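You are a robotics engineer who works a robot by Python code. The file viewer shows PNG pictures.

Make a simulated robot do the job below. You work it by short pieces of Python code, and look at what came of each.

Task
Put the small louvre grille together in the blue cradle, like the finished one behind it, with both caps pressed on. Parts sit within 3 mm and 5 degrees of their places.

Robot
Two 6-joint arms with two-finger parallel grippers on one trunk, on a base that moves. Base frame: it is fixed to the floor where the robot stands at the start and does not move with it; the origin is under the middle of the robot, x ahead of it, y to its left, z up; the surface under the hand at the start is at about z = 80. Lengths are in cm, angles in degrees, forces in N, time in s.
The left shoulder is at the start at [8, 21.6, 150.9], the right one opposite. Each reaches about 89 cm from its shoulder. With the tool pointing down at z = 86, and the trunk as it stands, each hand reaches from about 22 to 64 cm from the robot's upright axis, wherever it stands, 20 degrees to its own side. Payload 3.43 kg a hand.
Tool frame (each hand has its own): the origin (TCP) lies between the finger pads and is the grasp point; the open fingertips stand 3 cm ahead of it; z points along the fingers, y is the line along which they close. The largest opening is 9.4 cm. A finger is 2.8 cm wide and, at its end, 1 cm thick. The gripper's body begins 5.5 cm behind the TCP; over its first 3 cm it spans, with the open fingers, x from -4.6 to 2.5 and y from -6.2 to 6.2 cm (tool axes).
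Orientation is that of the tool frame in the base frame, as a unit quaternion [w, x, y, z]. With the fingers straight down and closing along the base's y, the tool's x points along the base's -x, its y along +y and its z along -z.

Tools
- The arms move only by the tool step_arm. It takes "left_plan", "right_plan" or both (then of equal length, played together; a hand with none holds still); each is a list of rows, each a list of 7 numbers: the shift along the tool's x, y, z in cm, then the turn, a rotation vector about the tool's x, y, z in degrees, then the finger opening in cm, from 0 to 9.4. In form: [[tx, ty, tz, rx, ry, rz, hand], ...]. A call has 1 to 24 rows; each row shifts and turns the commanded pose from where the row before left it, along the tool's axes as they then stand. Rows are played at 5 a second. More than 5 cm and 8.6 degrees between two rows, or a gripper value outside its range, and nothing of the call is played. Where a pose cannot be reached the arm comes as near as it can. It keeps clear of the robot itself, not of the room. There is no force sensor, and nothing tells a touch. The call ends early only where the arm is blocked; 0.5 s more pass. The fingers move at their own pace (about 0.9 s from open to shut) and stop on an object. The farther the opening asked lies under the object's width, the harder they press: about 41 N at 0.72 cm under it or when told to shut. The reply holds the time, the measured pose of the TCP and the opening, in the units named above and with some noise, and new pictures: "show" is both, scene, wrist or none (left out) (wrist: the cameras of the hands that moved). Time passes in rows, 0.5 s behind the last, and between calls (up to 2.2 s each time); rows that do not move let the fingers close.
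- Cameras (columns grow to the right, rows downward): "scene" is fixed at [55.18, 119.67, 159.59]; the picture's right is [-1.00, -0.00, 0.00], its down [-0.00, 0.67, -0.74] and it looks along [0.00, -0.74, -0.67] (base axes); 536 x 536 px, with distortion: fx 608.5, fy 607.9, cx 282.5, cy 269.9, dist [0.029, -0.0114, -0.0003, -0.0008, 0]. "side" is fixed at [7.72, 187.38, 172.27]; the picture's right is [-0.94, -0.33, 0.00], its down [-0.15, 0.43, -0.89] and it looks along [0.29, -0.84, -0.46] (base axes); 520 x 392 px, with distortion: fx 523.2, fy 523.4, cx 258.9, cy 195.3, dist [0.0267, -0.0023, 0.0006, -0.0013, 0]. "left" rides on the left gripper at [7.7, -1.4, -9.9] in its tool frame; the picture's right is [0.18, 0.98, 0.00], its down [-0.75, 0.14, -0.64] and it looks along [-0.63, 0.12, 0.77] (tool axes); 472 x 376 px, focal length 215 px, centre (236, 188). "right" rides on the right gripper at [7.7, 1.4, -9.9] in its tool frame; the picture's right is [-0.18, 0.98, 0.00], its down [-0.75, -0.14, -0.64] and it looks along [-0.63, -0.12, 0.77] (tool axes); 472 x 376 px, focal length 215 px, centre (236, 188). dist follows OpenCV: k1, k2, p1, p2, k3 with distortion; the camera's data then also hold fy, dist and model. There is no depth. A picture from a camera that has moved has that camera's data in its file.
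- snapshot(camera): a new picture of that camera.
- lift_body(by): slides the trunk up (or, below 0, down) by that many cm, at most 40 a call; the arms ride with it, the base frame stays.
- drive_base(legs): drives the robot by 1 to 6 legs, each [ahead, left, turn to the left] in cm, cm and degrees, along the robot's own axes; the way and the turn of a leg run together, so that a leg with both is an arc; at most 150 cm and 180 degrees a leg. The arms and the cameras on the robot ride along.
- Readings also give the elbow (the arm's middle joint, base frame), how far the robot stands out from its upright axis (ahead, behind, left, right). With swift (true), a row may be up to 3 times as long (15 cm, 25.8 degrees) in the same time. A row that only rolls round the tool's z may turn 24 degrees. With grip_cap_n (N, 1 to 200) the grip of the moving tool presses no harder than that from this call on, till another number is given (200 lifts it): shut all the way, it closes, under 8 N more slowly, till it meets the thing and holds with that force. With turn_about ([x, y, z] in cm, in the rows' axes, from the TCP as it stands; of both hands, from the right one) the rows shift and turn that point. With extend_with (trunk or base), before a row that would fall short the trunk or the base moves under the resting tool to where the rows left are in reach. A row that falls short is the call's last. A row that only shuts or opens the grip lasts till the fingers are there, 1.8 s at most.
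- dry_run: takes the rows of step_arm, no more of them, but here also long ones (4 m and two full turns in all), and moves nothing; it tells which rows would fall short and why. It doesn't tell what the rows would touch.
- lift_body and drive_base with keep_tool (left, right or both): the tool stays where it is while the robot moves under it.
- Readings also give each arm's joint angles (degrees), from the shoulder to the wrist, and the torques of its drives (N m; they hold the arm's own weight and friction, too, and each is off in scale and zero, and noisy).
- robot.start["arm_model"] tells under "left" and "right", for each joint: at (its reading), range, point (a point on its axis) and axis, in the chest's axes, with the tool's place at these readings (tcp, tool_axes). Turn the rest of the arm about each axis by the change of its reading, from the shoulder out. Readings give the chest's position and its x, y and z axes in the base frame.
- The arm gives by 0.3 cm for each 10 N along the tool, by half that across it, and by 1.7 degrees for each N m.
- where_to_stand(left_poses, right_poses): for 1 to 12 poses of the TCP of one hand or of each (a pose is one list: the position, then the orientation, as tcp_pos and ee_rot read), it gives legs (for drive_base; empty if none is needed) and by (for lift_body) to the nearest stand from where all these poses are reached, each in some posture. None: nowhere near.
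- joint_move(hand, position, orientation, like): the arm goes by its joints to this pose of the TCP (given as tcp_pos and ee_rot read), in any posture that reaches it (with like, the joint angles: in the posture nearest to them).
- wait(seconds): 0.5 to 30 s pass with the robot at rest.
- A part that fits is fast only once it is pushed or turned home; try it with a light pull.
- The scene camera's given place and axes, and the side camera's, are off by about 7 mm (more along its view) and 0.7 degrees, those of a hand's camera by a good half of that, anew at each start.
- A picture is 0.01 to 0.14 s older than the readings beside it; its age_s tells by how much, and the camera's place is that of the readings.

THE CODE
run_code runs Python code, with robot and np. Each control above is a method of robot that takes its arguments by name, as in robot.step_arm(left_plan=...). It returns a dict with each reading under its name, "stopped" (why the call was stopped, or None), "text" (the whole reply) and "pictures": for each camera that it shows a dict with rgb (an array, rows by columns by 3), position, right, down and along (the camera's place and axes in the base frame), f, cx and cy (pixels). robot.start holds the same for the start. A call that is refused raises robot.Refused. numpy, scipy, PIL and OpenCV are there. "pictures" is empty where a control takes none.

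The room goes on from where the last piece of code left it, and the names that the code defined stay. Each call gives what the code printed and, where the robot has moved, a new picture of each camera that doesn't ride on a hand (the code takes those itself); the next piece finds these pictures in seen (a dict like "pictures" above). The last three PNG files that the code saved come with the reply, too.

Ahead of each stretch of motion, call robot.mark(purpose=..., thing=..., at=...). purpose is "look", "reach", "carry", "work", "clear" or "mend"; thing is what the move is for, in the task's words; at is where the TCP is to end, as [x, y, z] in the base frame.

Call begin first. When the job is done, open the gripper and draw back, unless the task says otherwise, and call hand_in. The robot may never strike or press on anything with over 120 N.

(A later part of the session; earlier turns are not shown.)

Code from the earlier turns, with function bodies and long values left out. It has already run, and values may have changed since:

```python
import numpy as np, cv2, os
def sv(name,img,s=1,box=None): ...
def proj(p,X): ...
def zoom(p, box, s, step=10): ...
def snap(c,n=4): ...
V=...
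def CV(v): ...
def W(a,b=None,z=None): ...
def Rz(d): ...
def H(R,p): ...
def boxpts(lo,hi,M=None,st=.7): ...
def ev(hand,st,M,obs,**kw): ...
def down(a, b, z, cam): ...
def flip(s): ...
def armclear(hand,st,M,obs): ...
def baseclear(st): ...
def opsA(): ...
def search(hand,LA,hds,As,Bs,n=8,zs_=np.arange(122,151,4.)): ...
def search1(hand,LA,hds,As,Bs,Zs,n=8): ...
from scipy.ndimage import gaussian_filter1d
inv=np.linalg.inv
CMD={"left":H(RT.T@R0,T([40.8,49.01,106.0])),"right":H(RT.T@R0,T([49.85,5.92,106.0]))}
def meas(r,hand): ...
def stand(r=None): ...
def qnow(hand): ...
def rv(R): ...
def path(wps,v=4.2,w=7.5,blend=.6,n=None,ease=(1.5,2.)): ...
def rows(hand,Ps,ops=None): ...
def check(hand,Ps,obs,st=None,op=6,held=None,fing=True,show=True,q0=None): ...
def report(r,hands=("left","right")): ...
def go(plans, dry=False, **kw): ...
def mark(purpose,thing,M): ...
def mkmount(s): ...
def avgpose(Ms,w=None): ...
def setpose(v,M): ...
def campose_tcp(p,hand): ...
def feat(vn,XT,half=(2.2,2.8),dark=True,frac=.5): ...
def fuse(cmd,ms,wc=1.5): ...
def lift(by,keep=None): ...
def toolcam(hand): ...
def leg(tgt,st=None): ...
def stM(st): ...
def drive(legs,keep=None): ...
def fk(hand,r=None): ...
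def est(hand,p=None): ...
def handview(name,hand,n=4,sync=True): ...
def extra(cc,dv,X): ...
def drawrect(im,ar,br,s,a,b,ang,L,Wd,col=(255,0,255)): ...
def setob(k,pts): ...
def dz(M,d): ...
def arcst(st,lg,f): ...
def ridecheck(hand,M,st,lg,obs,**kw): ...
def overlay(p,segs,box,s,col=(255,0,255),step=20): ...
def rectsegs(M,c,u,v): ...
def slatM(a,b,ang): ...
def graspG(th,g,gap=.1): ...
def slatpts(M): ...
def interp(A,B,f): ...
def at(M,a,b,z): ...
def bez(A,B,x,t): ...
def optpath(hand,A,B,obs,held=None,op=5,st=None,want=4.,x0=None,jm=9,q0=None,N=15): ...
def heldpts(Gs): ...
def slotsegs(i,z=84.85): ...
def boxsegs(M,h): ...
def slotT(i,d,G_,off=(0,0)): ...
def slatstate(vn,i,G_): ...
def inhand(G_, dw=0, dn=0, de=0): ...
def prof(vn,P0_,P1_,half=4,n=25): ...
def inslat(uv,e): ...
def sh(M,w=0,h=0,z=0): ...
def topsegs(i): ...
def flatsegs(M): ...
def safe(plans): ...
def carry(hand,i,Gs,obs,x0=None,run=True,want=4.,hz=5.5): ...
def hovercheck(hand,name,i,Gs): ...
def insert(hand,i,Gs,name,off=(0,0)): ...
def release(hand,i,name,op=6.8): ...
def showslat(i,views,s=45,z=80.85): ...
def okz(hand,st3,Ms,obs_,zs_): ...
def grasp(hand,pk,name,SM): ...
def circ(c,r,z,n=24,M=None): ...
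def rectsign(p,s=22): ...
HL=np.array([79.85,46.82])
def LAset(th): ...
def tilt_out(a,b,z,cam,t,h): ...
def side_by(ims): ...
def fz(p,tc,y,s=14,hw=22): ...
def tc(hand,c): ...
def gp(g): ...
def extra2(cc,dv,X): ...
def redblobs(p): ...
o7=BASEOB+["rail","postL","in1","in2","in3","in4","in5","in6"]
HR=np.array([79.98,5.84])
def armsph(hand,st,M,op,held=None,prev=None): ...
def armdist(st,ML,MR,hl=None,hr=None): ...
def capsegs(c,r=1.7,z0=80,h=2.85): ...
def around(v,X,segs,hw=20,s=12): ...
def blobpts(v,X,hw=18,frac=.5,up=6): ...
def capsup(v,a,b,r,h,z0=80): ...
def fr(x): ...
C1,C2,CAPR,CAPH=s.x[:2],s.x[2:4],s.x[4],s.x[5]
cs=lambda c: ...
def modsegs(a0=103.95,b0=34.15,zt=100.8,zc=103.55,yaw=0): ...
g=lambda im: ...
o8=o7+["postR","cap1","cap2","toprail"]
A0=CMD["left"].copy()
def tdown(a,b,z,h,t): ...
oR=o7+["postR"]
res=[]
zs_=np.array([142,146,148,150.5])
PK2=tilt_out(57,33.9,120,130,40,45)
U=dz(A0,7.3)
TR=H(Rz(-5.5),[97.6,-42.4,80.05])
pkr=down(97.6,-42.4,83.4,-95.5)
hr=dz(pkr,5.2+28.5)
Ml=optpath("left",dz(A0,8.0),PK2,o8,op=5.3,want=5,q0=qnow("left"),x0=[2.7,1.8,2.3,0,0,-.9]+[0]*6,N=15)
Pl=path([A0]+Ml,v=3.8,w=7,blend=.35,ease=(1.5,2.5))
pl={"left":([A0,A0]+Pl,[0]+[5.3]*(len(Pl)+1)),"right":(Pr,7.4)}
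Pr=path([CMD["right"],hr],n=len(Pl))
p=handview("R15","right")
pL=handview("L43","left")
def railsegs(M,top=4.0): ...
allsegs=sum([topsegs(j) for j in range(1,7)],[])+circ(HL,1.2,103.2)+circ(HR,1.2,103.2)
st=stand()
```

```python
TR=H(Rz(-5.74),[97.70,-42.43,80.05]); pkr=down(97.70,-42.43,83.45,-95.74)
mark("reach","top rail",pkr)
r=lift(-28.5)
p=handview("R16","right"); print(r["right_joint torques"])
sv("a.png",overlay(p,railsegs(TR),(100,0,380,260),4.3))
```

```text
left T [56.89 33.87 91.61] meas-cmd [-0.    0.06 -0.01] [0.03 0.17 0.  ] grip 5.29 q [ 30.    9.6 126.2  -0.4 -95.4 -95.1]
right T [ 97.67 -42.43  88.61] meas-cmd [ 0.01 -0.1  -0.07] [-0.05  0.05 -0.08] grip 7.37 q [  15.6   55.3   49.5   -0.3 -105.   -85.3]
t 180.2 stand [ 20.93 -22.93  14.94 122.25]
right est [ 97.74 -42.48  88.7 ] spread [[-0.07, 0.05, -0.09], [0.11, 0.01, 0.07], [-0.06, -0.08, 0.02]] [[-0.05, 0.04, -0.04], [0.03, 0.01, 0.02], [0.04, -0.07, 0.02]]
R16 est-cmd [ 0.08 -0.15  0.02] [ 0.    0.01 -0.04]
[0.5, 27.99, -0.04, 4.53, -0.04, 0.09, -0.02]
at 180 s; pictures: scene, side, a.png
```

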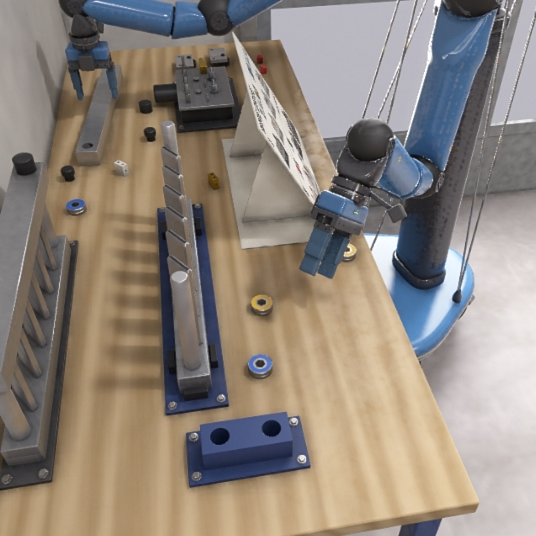

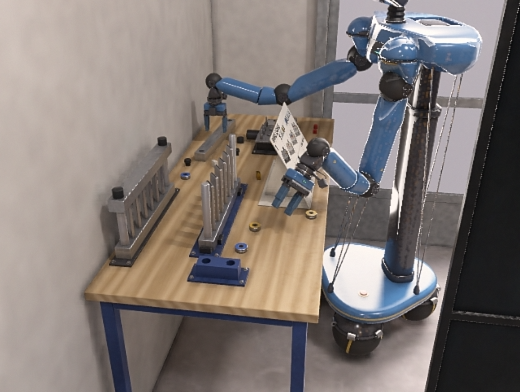

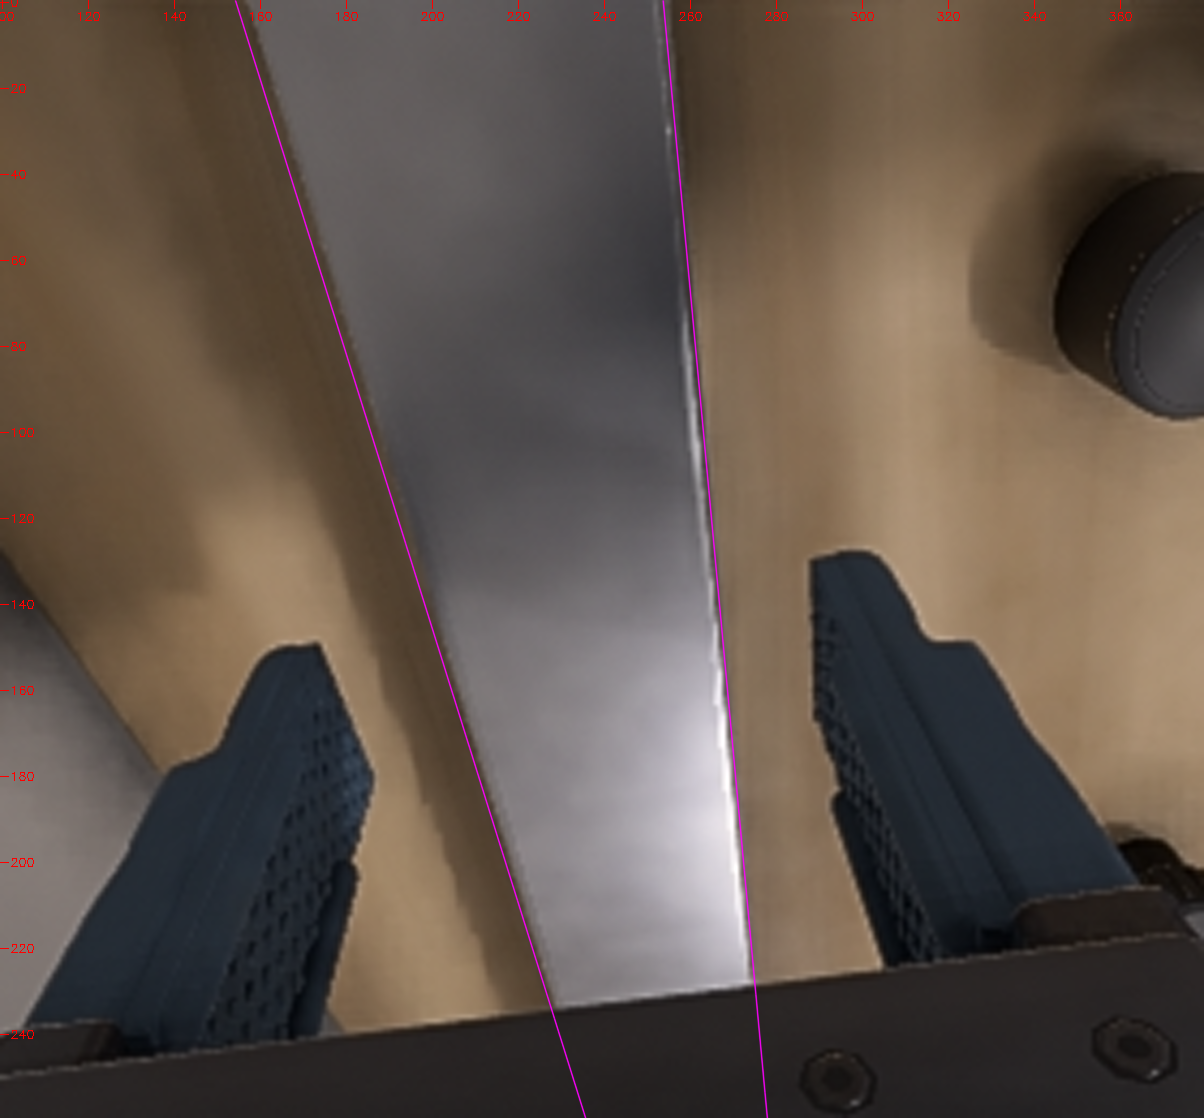

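```python
TR=H(Rz(-5.74),[97.66,-42.43,80.02]); pkr=down(97.66,-42.43,83.45,-95.74)
Ps=path([CMD["right"],pkr],n=4,ease=(1,2)); pl={"right":(Ps+[pkr],[7.4,7.0,6.4,6.0,0])}; safe(pl)
r=go(pl); print(r["right_joint torques"])
p=handview("R17","right")
Gr=inv(TR)@V["R17"]["tcp"]; print(Gr.round(3), rv(Gr[:3,:3]@down(0,0,0,-90)[:3,:3].T))
sv("a.png",overlay(p,railsegs(TR),(100,0,380,260),4.3))
V["S46"]=dict(snap("scene",4),cam="scene"); sv("b.png",overlay(CV("S46"),railsegs(TR),(60,50,140,180),7))
```

```text
right T [ 97.6  -42.31  83.3 ] meas-cmd [-0.06  0.12 -0.15] [ 0.07 -0.09  0.08] grip 5.43 q [ 15.6  53.8  42.9   0.  -96.6 -84.9]
t 182.1 stand [ 20.98 -22.93  14.94 122.24]
[0.4, 29.73, -0.18, 5.4, -0.04, 0.15, -0.02]
right est [ 97.63 -42.32  83.37] spread [[-0.03, 0.01, -0.07], [-0.01, 0.08, 0.08], [0.04, -0.14, -0.02]] [[0.03, -0.03, 0.09], [-0.01, 0.05, -0.08], [-0.03, -0.03, -0.02]]
R17 est-cmd [-0.03  0.11 -0.08] [ 0.04 -0.06 -0.  ]
[[-0.    -1.     0.001 -0.042]
 [-1.     0.     0.001  0.105]
 [-0.001 -0.001 -1.     3.346]
 [ 0.     0.     0.     1.   ]] [ 0.0430943  -0.05936279 -0.00379647]
at 182 s; pictures: scene, side, a.png, b.png
```

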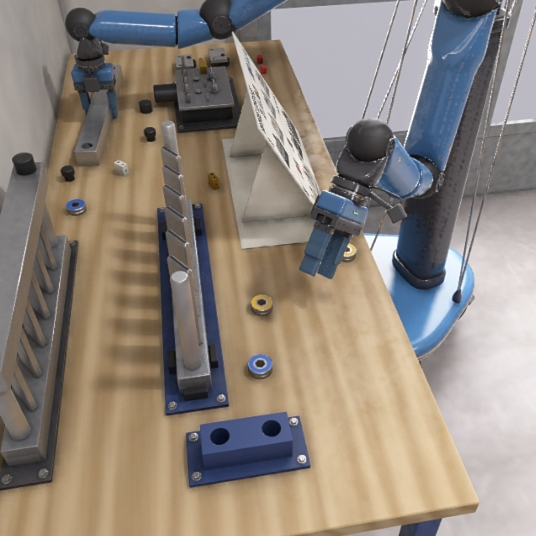

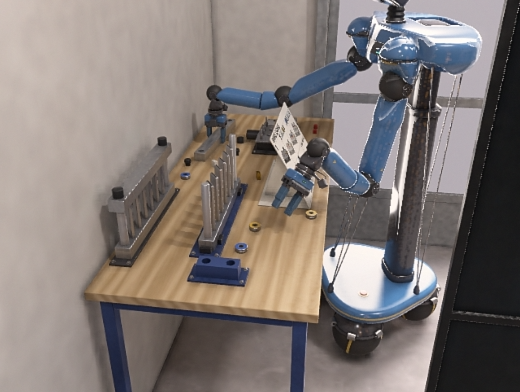

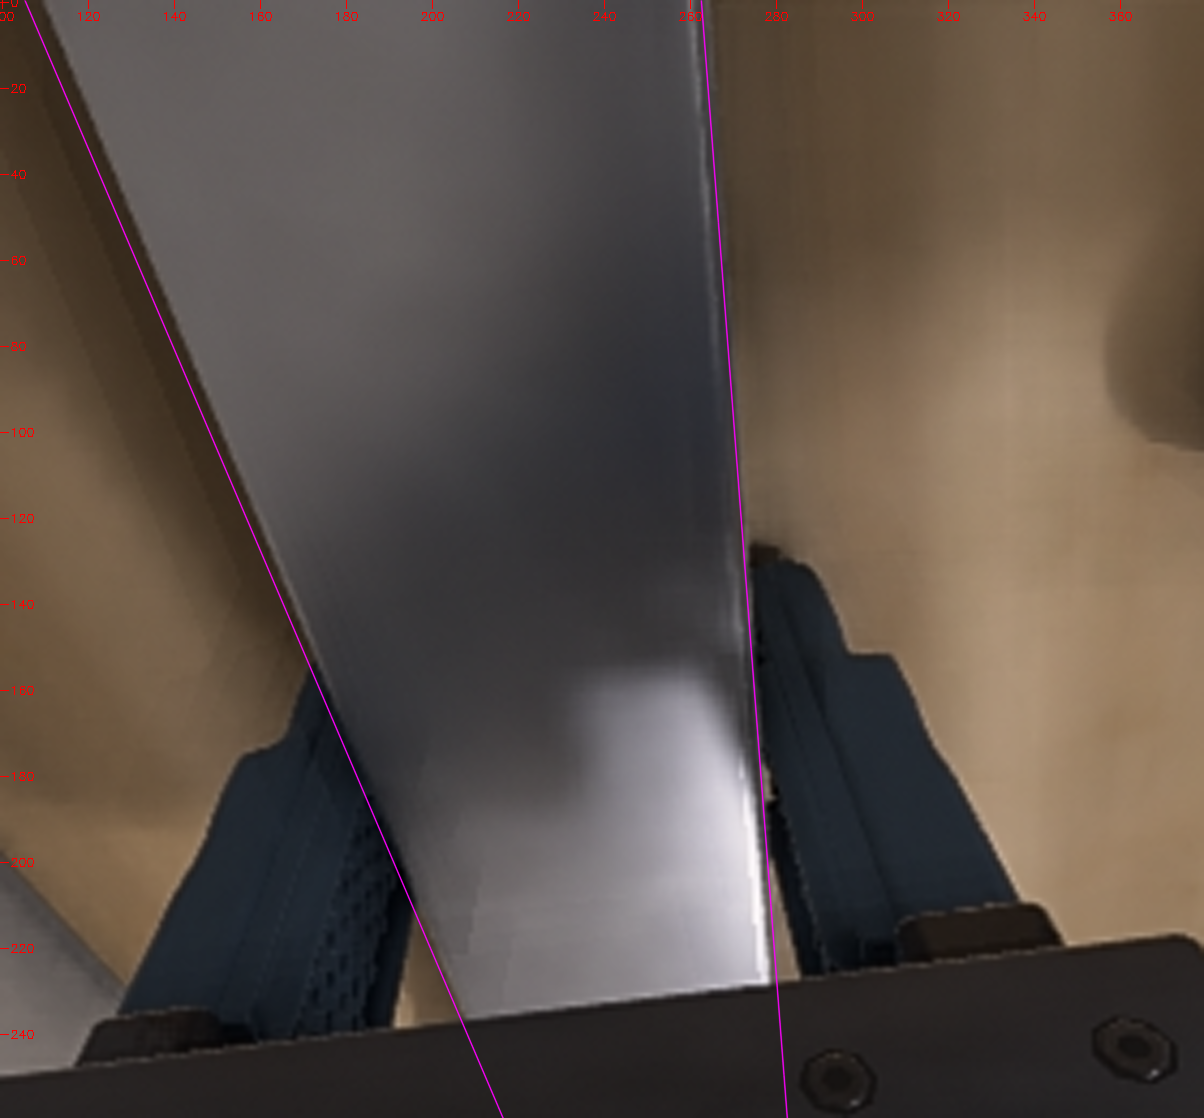

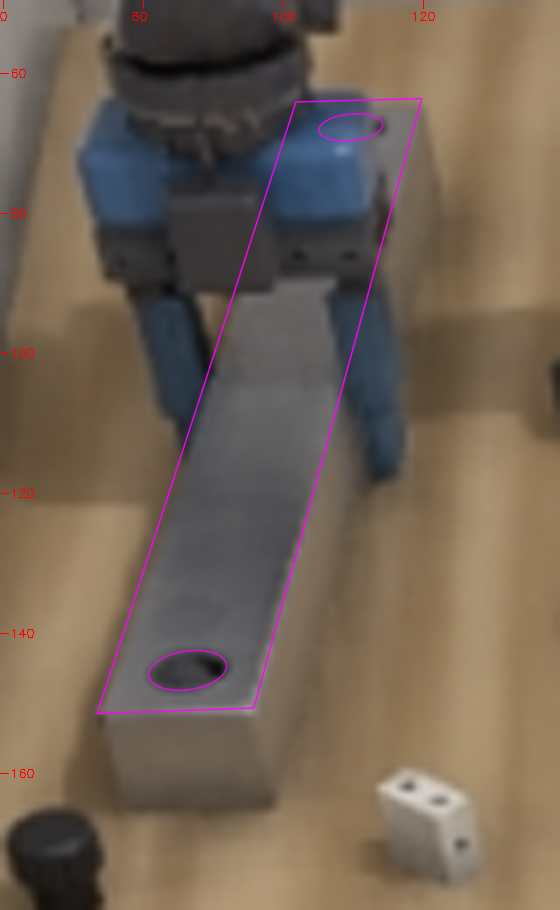

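```python
s_=robot.snapshot(camera="right"); print({k:v for k,v in s_.items() if k not in("pictures",)})
p=handview("R18","right",sync=False)
g=lambda im:(255*(im/255.)**.55).astype(np.uint8)
tcam=toolcam("right")
def fing_overlay(p,op,box,s):
    im=g(zoom(p,box,s,20))
    for sy in(-1,1):
        P=np.array([[1.36,sy*(op/2+.1),3],[-1.36,sy*(op/2+.1),3]]); uv=(proj(tcam,P)-box[:2]+.5)*s-.5
        cv2.line(im,tuple(uv[0].round().astype(int)),tuple(uv[1].round().astype(int)),(255,0,255),1)
    return im
sv("a.png",fing_overlay(p,5.0,(140,100,340,250),6))
```

```text
{'stopped': None, 'text': 'taken', 'taken': ''}
right est [ 97.63 -42.32  83.37] spread [[-0.03, 0.01, -0.07], [-0.01, 0.08, 0.08], [0.04, -0.14, -0.02]] [[0.03, -0.03, 0.09], [-0.01, 0.05, -0.08], [-0.03, -0.03, -0.02]]
R18 est-cmd [0. 0. 0.] [0. 0. 0.]
at 182 s; pictures: a.png
```

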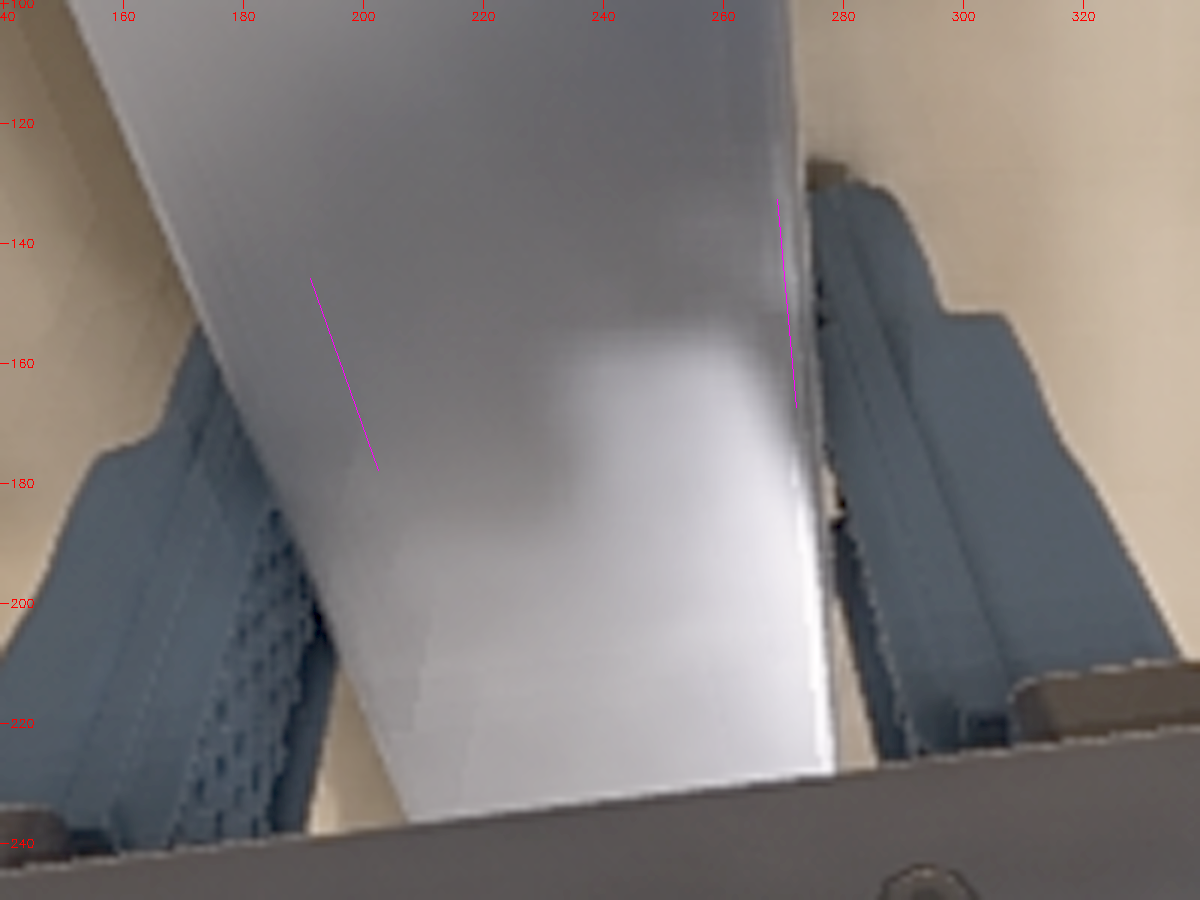

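```python
r=robot.wait(seconds=.5); report(r,["right"]); print(r["right_joint torques"])
p=handview("R19","right",sync=False)
sv("a.png",fing_overlay(p,5.0,(140,100,340,250),6))
tcam=toolcam("left"); sv("b.png",fing_overlay(CV("L4"),5.0,(140,100,340,250),6)); tcam=toolcam("right")
```

```text
right T [ 97.61 -42.31  83.29] meas-cmd [-0.02  0.01 -0.08] [ 0.03 -0.03  0.09] grip 5.43 q [ 15.6  53.8  42.9   0.  -96.6 -84.9]
t 182.6 stand [ 20.98 -22.93  14.94 122.24]
[0.53, 29.6, -0.05, 5.34, -0.01, 0.32, -0.05]
right est [ 97.64 -42.32  83.36] spread [[-0.03, 0.02, -0.07], [0.0, 0.08, 0.08], [0.03, -0.13, -0.01]] [[0.04, -0.02, 0.09], [-0.01, 0.03, -0.08], [-0.03, -0.02, -0.02]]
R19 est-cmd [ 0.01 -0.   -0.  ] [-0.   -0.01 -0.  ]
at 183 s; pictures: scene, side, a.png, b.png
```

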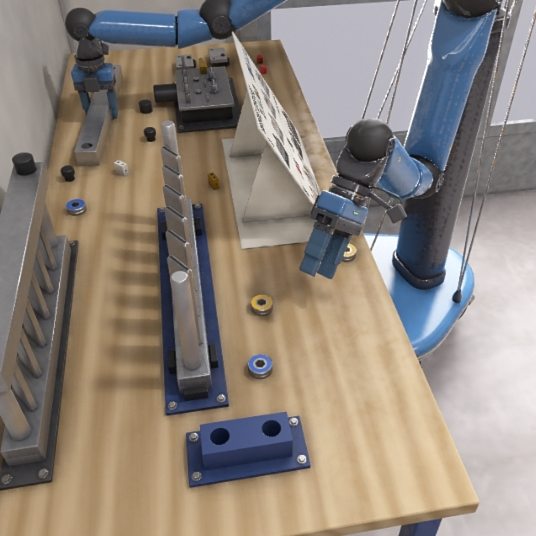

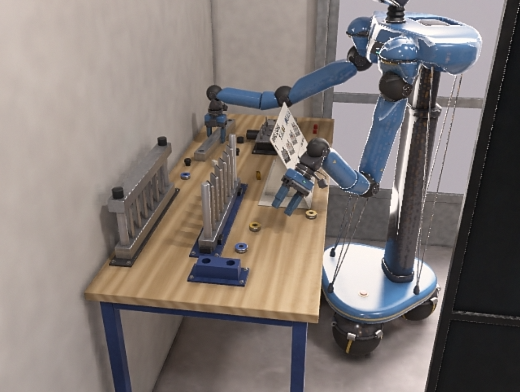

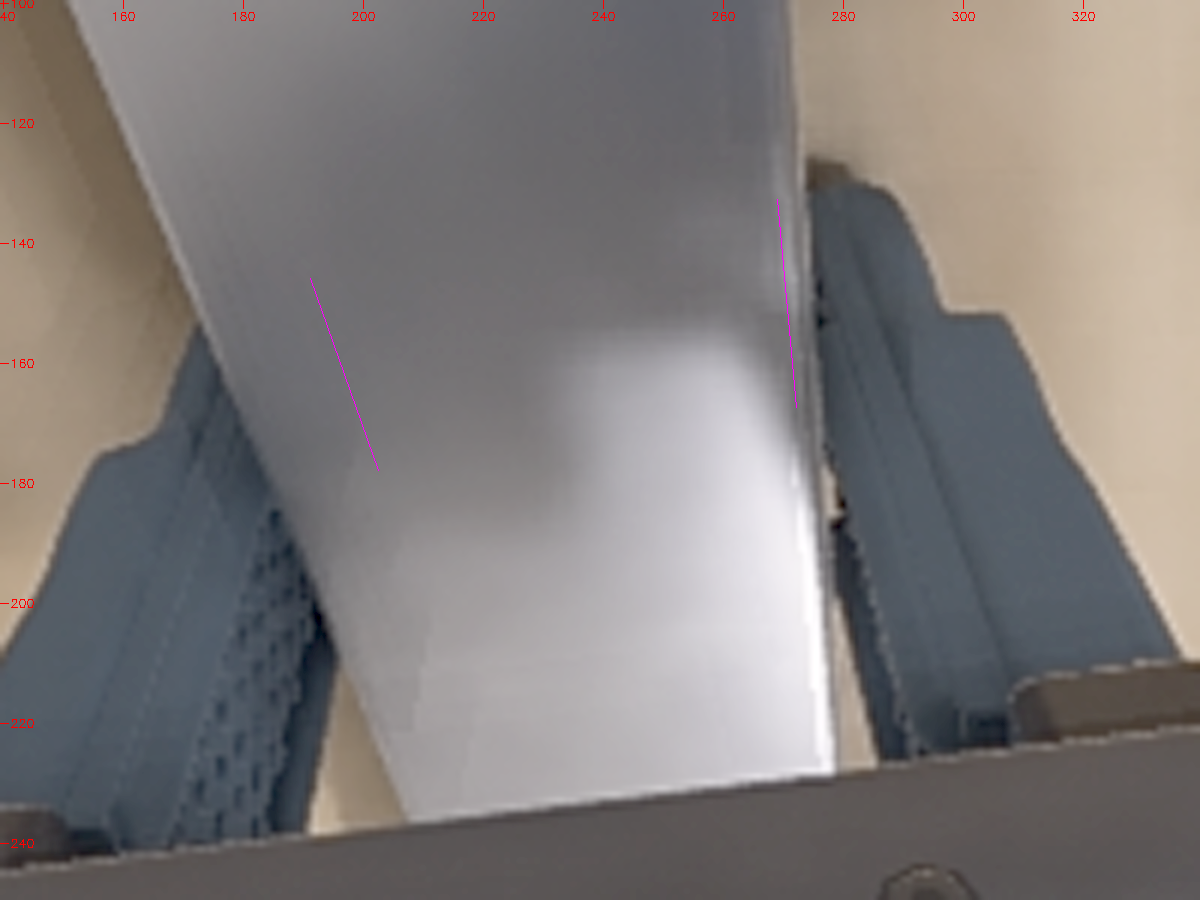

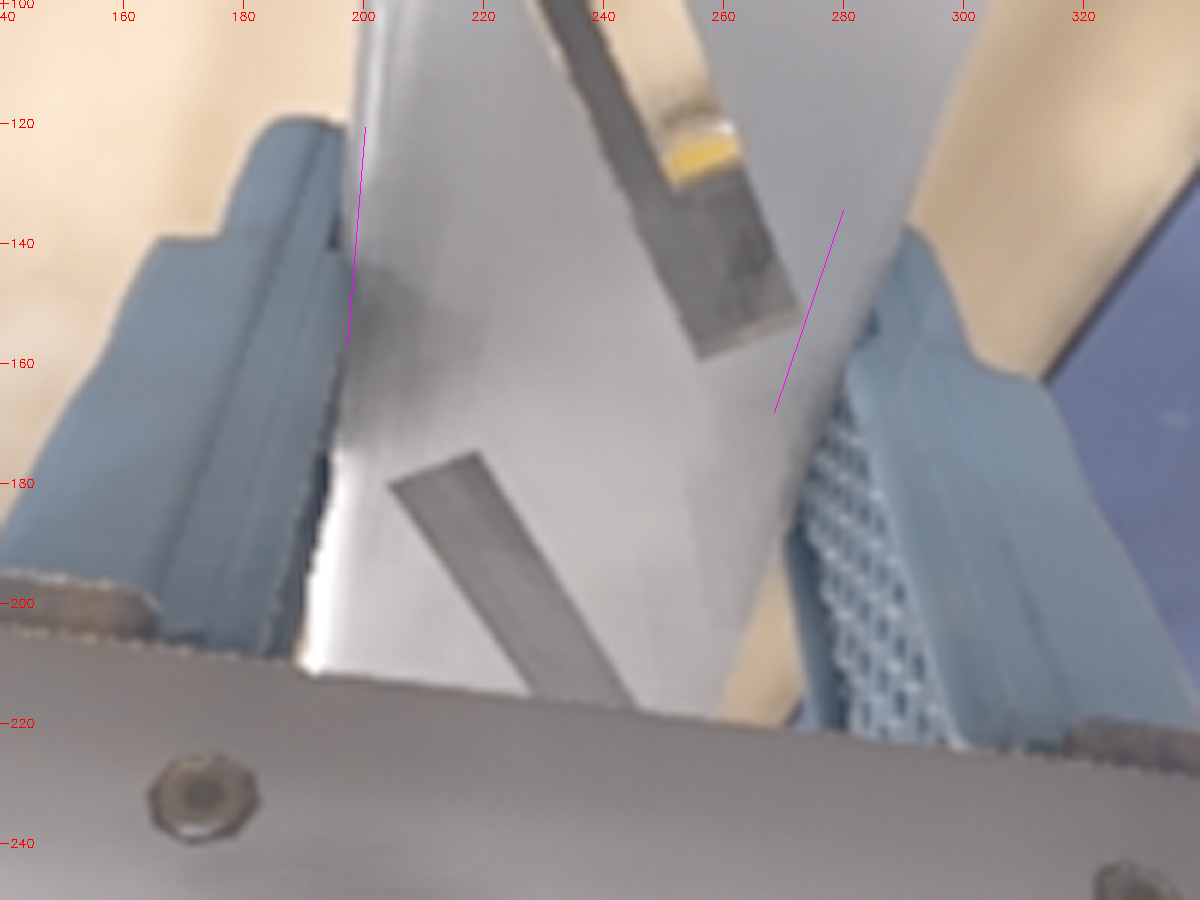

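```python
def railedges(vn,ztop):
    # rail's top edges in the tool frame, from the hand camera
    p=V[vn]; tc_=toolcam("right"); im=p["rgb"].astype(np.float32); out={}
    xs=np.linspace(7.0,2.2,13).tolist()+np.linspace(-2.0,-2.8,3).tolist()
    for sy in(-1,1):
        l=[]
        for x in xs:
            ys=sy*np.linspace(2.0,3.1,111); acc=0
            for dx in(-.15,0,.15):
                uv=proj(tc_,np.c_[np.full(111,x+dx),ys,np.full(111,ztop)]).astype(np.float32)
                acc=acc+cv2.remap(im,uv[None,:,0],uv[None,:,1],cv2.INTER_CUBIC)[0]
            c=(acc[:,0]-acc[:,2])/acc.sum(1); gr=np.gradient(gaussian_filter1d(c,2)); l.append(ys[gr.argmax()])
        out[sy]=np.array(l)
    xs=np.array(xs); mid=(out[1]+out[-1])/2; wid=out[1]-out[-1]
    print(vn,"mid",mid.round(2),"width",wid.round(2)); return xs,mid,wid
railedges("R19",-.6); railedges("R16",88.7-83.97)
mark("carry","top rail",down(79.9,26.32,100.55,-90))
r=lift(3); print(r["right_joint torques"])
p=handview("R20","right"); railedges("R20",-.6)
M=V["R20"]["tcp"]@inv(Gr)
V["S47"]=dict(snap("scene",4),cam="scene"); V["D47"]=dict(snap("side",4),cam="side")
sv("b.png",side_by([overlay(CV("S47"),railsegs(M)+railsegs(M,0)[:4],(60,40,140,170),7),overlay(CV("D47"),railsegs(M)+railsegs(M,0)[:4],(185,105,245,170),14)]))
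sv("a.png",fing_overlay(p,5.0,(140,100,340,250),6))
```

```text
R19 mid [ 0.02  0.03  0.03  0.02  0.01  0.   -0.01 -0.02 -0.02  0.03  0.24 -0.12 -0.18  0.2   0.24  0.26] width [4.97 4.98 4.98 4.99 4.97 4.94 4.94 4.92 4.91 5.01 5.47 5.06 5.56 5.4  5.49 5.53]
R16 mid [0.16 0.15 0.15 0.1  0.09 0.09 0.08 0.09 0.07 0.08 0.09 0.07 0.06 0.06 0.04 0.02] width [4.97 4.96 4.97 4.89 4.88 4.89 4.87 4.89 4.89 4.87 4.86 4.88 4.91 4.95 4.92 4.91]
left T [56.98 33.78 94.57] meas-cmd [ 0.08 -0.04 -0.05] [0.03 0.17 0.  ] grip 5.29 q [ 29.9   9.9 126.5  -0.4 -96.  -95. ]
right T [ 97.8  -42.31  86.09] meas-cmd [ 0.17  0.01 -0.28] [-0.04  0.06  0.09] grip 5.43 q [ 15.6  53.8  43.4   0.  -97.1 -84.9]
t 183.7 stand [ 20.97 -22.97  14.94 124.93]
[0.62, 32.02, 0.06, 6.1, -0.05, -0.06, -0.04]
right est [ 97.76 -42.35  86.23] spread [[0.03, 0.04, -0.14], [0.07, 0.06, 0.14], [-0.15, -0.14, -0.01]] [[-0.04, 0.01, 0.07], [0.06, 0.0, -0.04], [-0.03, -0.01, -0.04]]
R20 est-cmd [ 0.14 -0.03 -0.14] [0.   0.06 0.02]
R20 mid [ 0.04  0.01  0.01  0.   -0.    0.   -0.   -0.01 -0.01 -0.01  0.24  0.16 -0.18  0.21  0.24  0.26] width [4.99 4.94 4.93 4.92 4.91 4.9  4.91 4.9  4.9  4.89 5.44 5.59 5.54 5.37 5.46 5.52]
at 184 s; pictures: scene, side, b.png, a.png
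```

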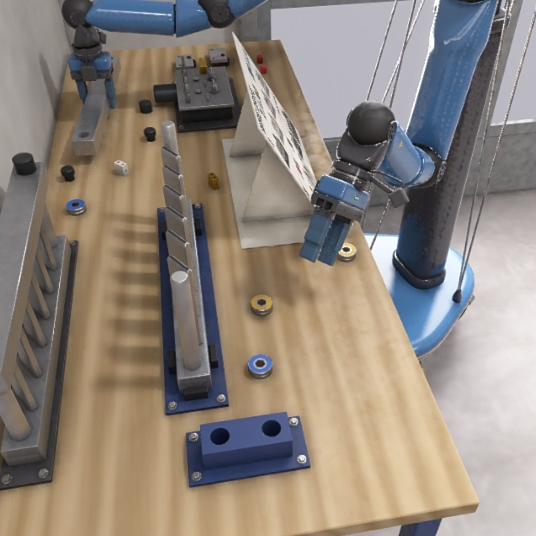

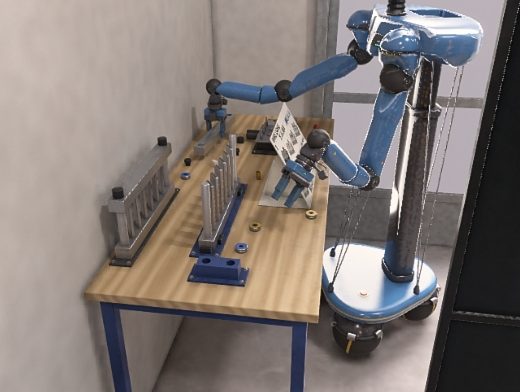

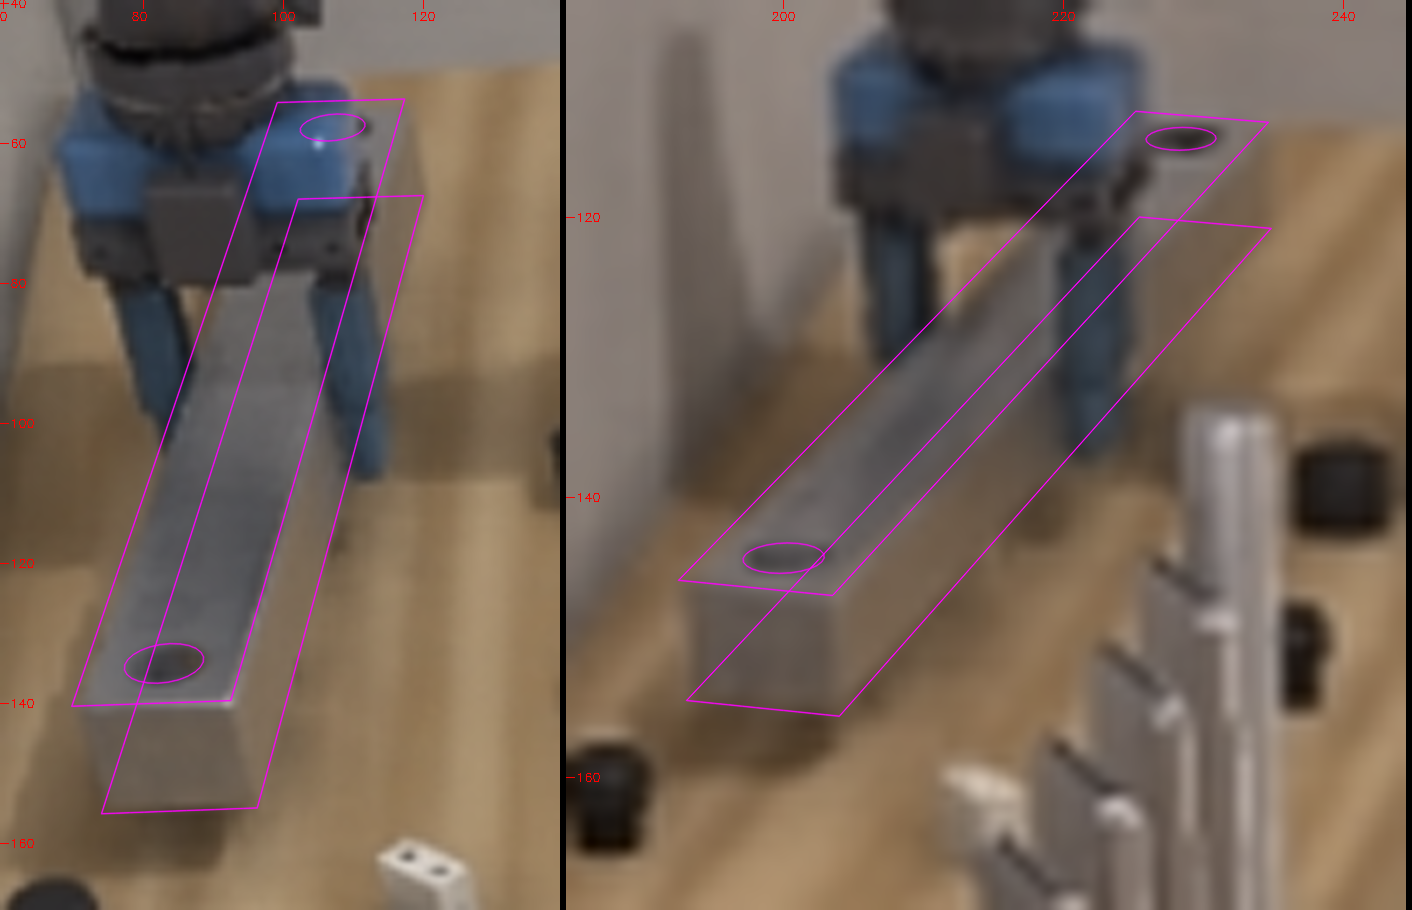

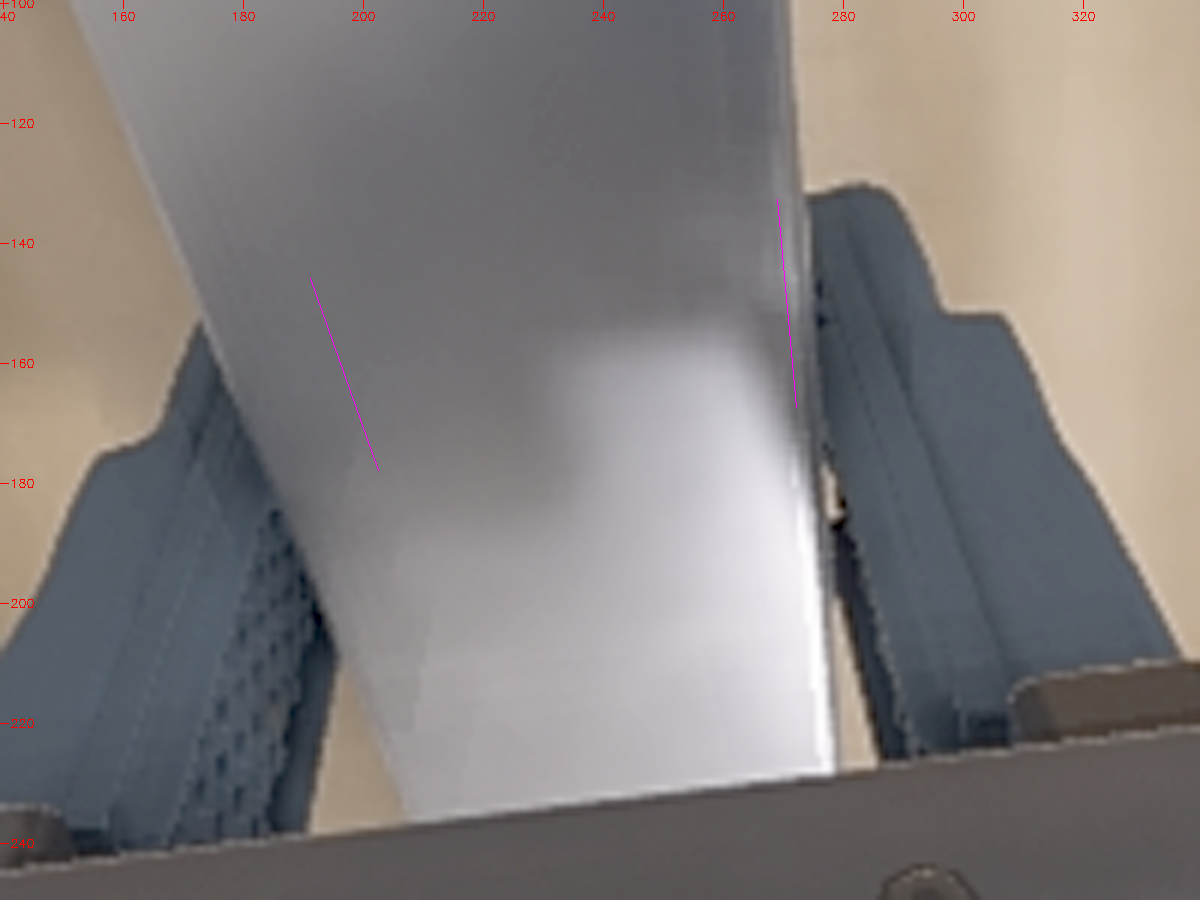

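```python
railpts=boxpts((-2.5,-23,0),(2.5,23,4),inv(Gr),st=1.5)
o9=o7+["postR","cap1","cap2"]
S3=(18,17.5,15); st=stand(); stT=st[:3]+(150.6,); lg=leg(S3); print(lg)
ridecheck("right",dz(CMD["right"],150.6-st[3]),stT,lg,o9,op=5.4,held=railpts); ridecheck("left",dz(CMD["left"],150.6-st[3]),stT,lg,o9,op=5.4)
r=lift(25.5)
print(r["right_grip_width"])
if not r["stopped"]:
    r=drive([leg(S3)])
    p=handview("R21","right"); railedges("R21",-.6)
    M=V["R21"]["tcp"]@inv(Gr)
    V["S48"]=dict(snap("scene",4),cam="scene"); V["D48"]=dict(snap("side",4),cam="side")
    u=proj(CV("S48"),W((M@[0,20.5,4,1])[:3])).astype(int); w=proj(CV("D48"),W(M[:3,3])).astype(int)
    sv("b.png",side_by([overlay(CV("S48"),railsegs(M)+railsegs(M,0)[:4],(max(u[0]-35,0),u[1]-80,max(u[0]-35,0)+90,u[1]+45),7),overlay(CV("D48"),railsegs(M)+railsegs(M,0)[:4],(w[0]-35,w[1]-45,w[0]+35,w[1]+35),11)]))
```

```text
[7.6, 39.9, 0.1]
right ride (5.3, 'model', 'held', np.float64(0.8)) ends [ 94.8  -1.7 111.9] base 12.1
left ride (20.5, 'sign', 'fing', np.float64(0.0)) ends [ 53.8  74.4 120.3] base 12.1
left T [ 57.06  33.76 119.98] meas-cmd [ 0.17 -0.06 -0.14] [0.03 0.17 0.  ] grip 5.29 q [ 29.9   9.8 126.5  -0.4 -95.9 -95.1]
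right T [ 97.85 -42.38 111.57] meas-cmd [ 0.09 -0.03 -0.16] [-0.04  0.01  0.07] grip 5.43 q [ 15.6  53.8  43.2   0.  -96.9 -84.9]
t 187.4 stand [ 21.08 -22.73  14.94 150.4 ]
5.43
left T [ 53.87  73.77 120.11] meas-cmd [0. 0. 0.] [0. 0. 0.] grip 5.29 q [ 30.    9.9 126.4  -0.3 -96.1 -95.1]
right T [ 94.81  -2.34 111.67] meas-cmd [0. 0. 0.] [0. 0. 0.] grip 5.43 q [ 15.8  53.7  43.6   0.3 -97.2 -85. ]
t 190.1 stand [ 18.07  16.92  15.05 150.46]
[14.25, 20.49, 25.5] [74.4, 39.0, 50.5, 48.4]
right est [ 94.79  -2.33 111.78] spread [[0.02, -0.01, -0.11], [0.02, 0.09, 0.14], [-0.05, -0.12, -0.04]] [[-0.02, -0.02, 0.04], [0.05, 0.02, 0.03], [-0.04, -0.01, -0.1]]
R21 est-cmd [-0.02  0.01  0.11] [ 0.02  0.02 -0.04]
R21 mid [ 0.06  0.07  0.07  0.07  0.06  0.07  0.05  0.05  0.05  0.09  0.24  0.16 -0.18  0.2   0.24  0.24] width [4.94 4.93 4.93 4.92 4.92 4.93 4.93 4.93 4.93 4.89 5.47 5.61 5.57 5.38 5.49 5.55]
at 190 s; pictures: scene, side, b.png
```

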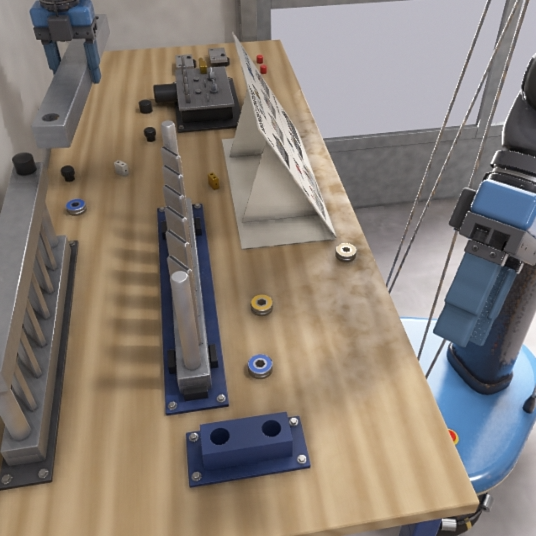

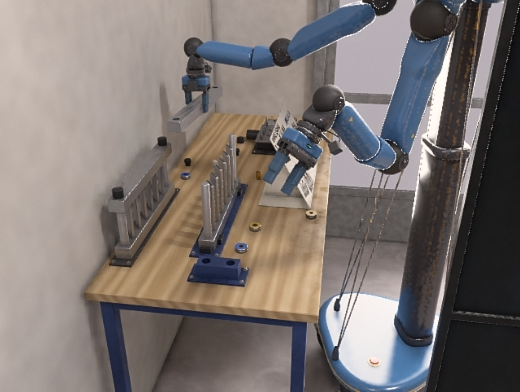

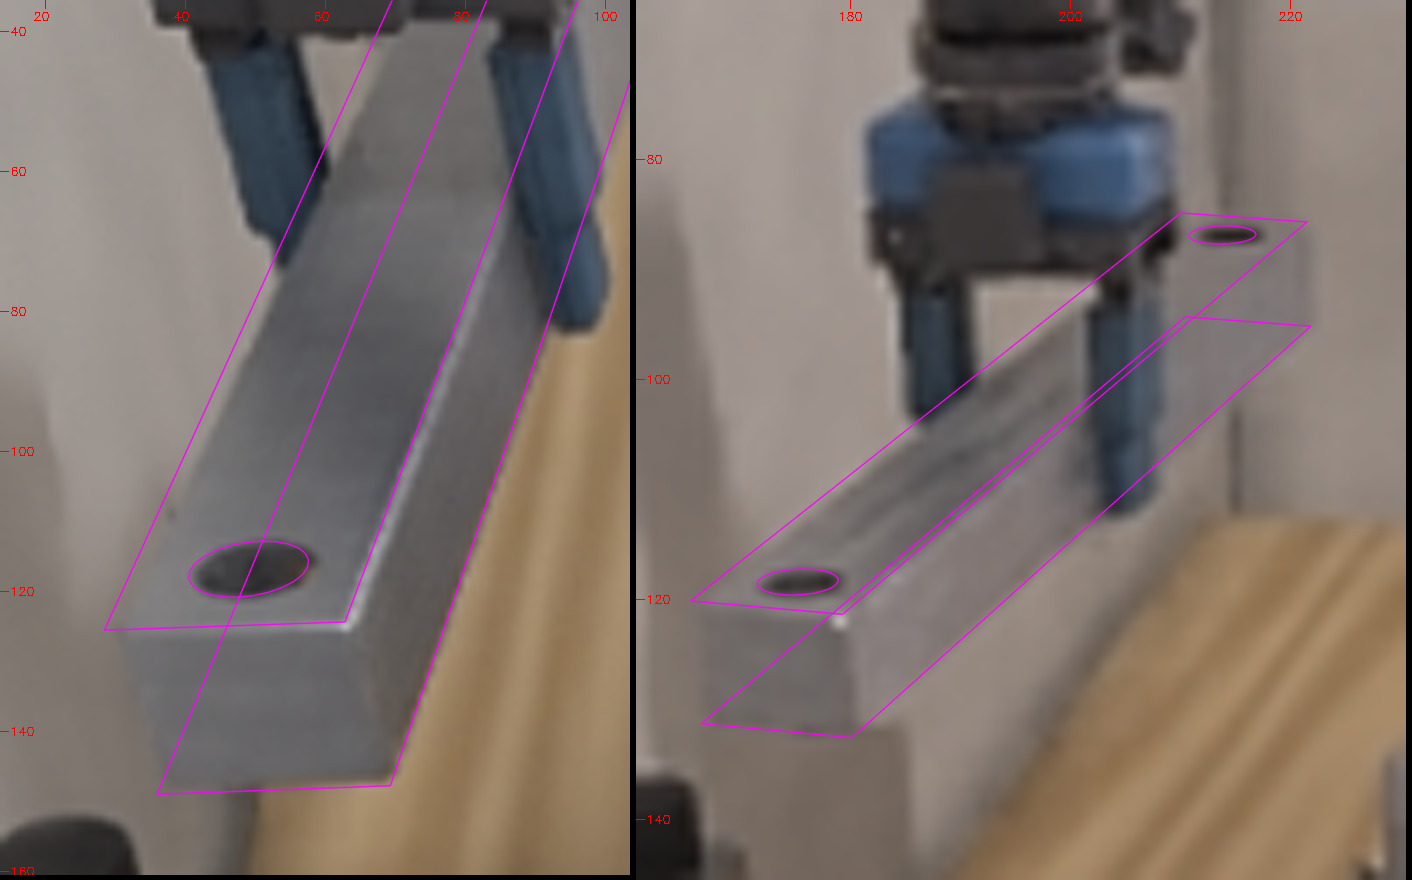

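```python
sv("a.png",np.vstack([side_by([g(zoom(V[v],(250,110,320,240),7,10)) for v in("R19","R20","R21")])]))
sv("b.png",np.vstack([side_by([g(zoom(V[v],(150,130,220,250),7,10)) for v in("R19","R20","R21")])]))
```

```text
at 190 s; pictures: a.png, b.png
```

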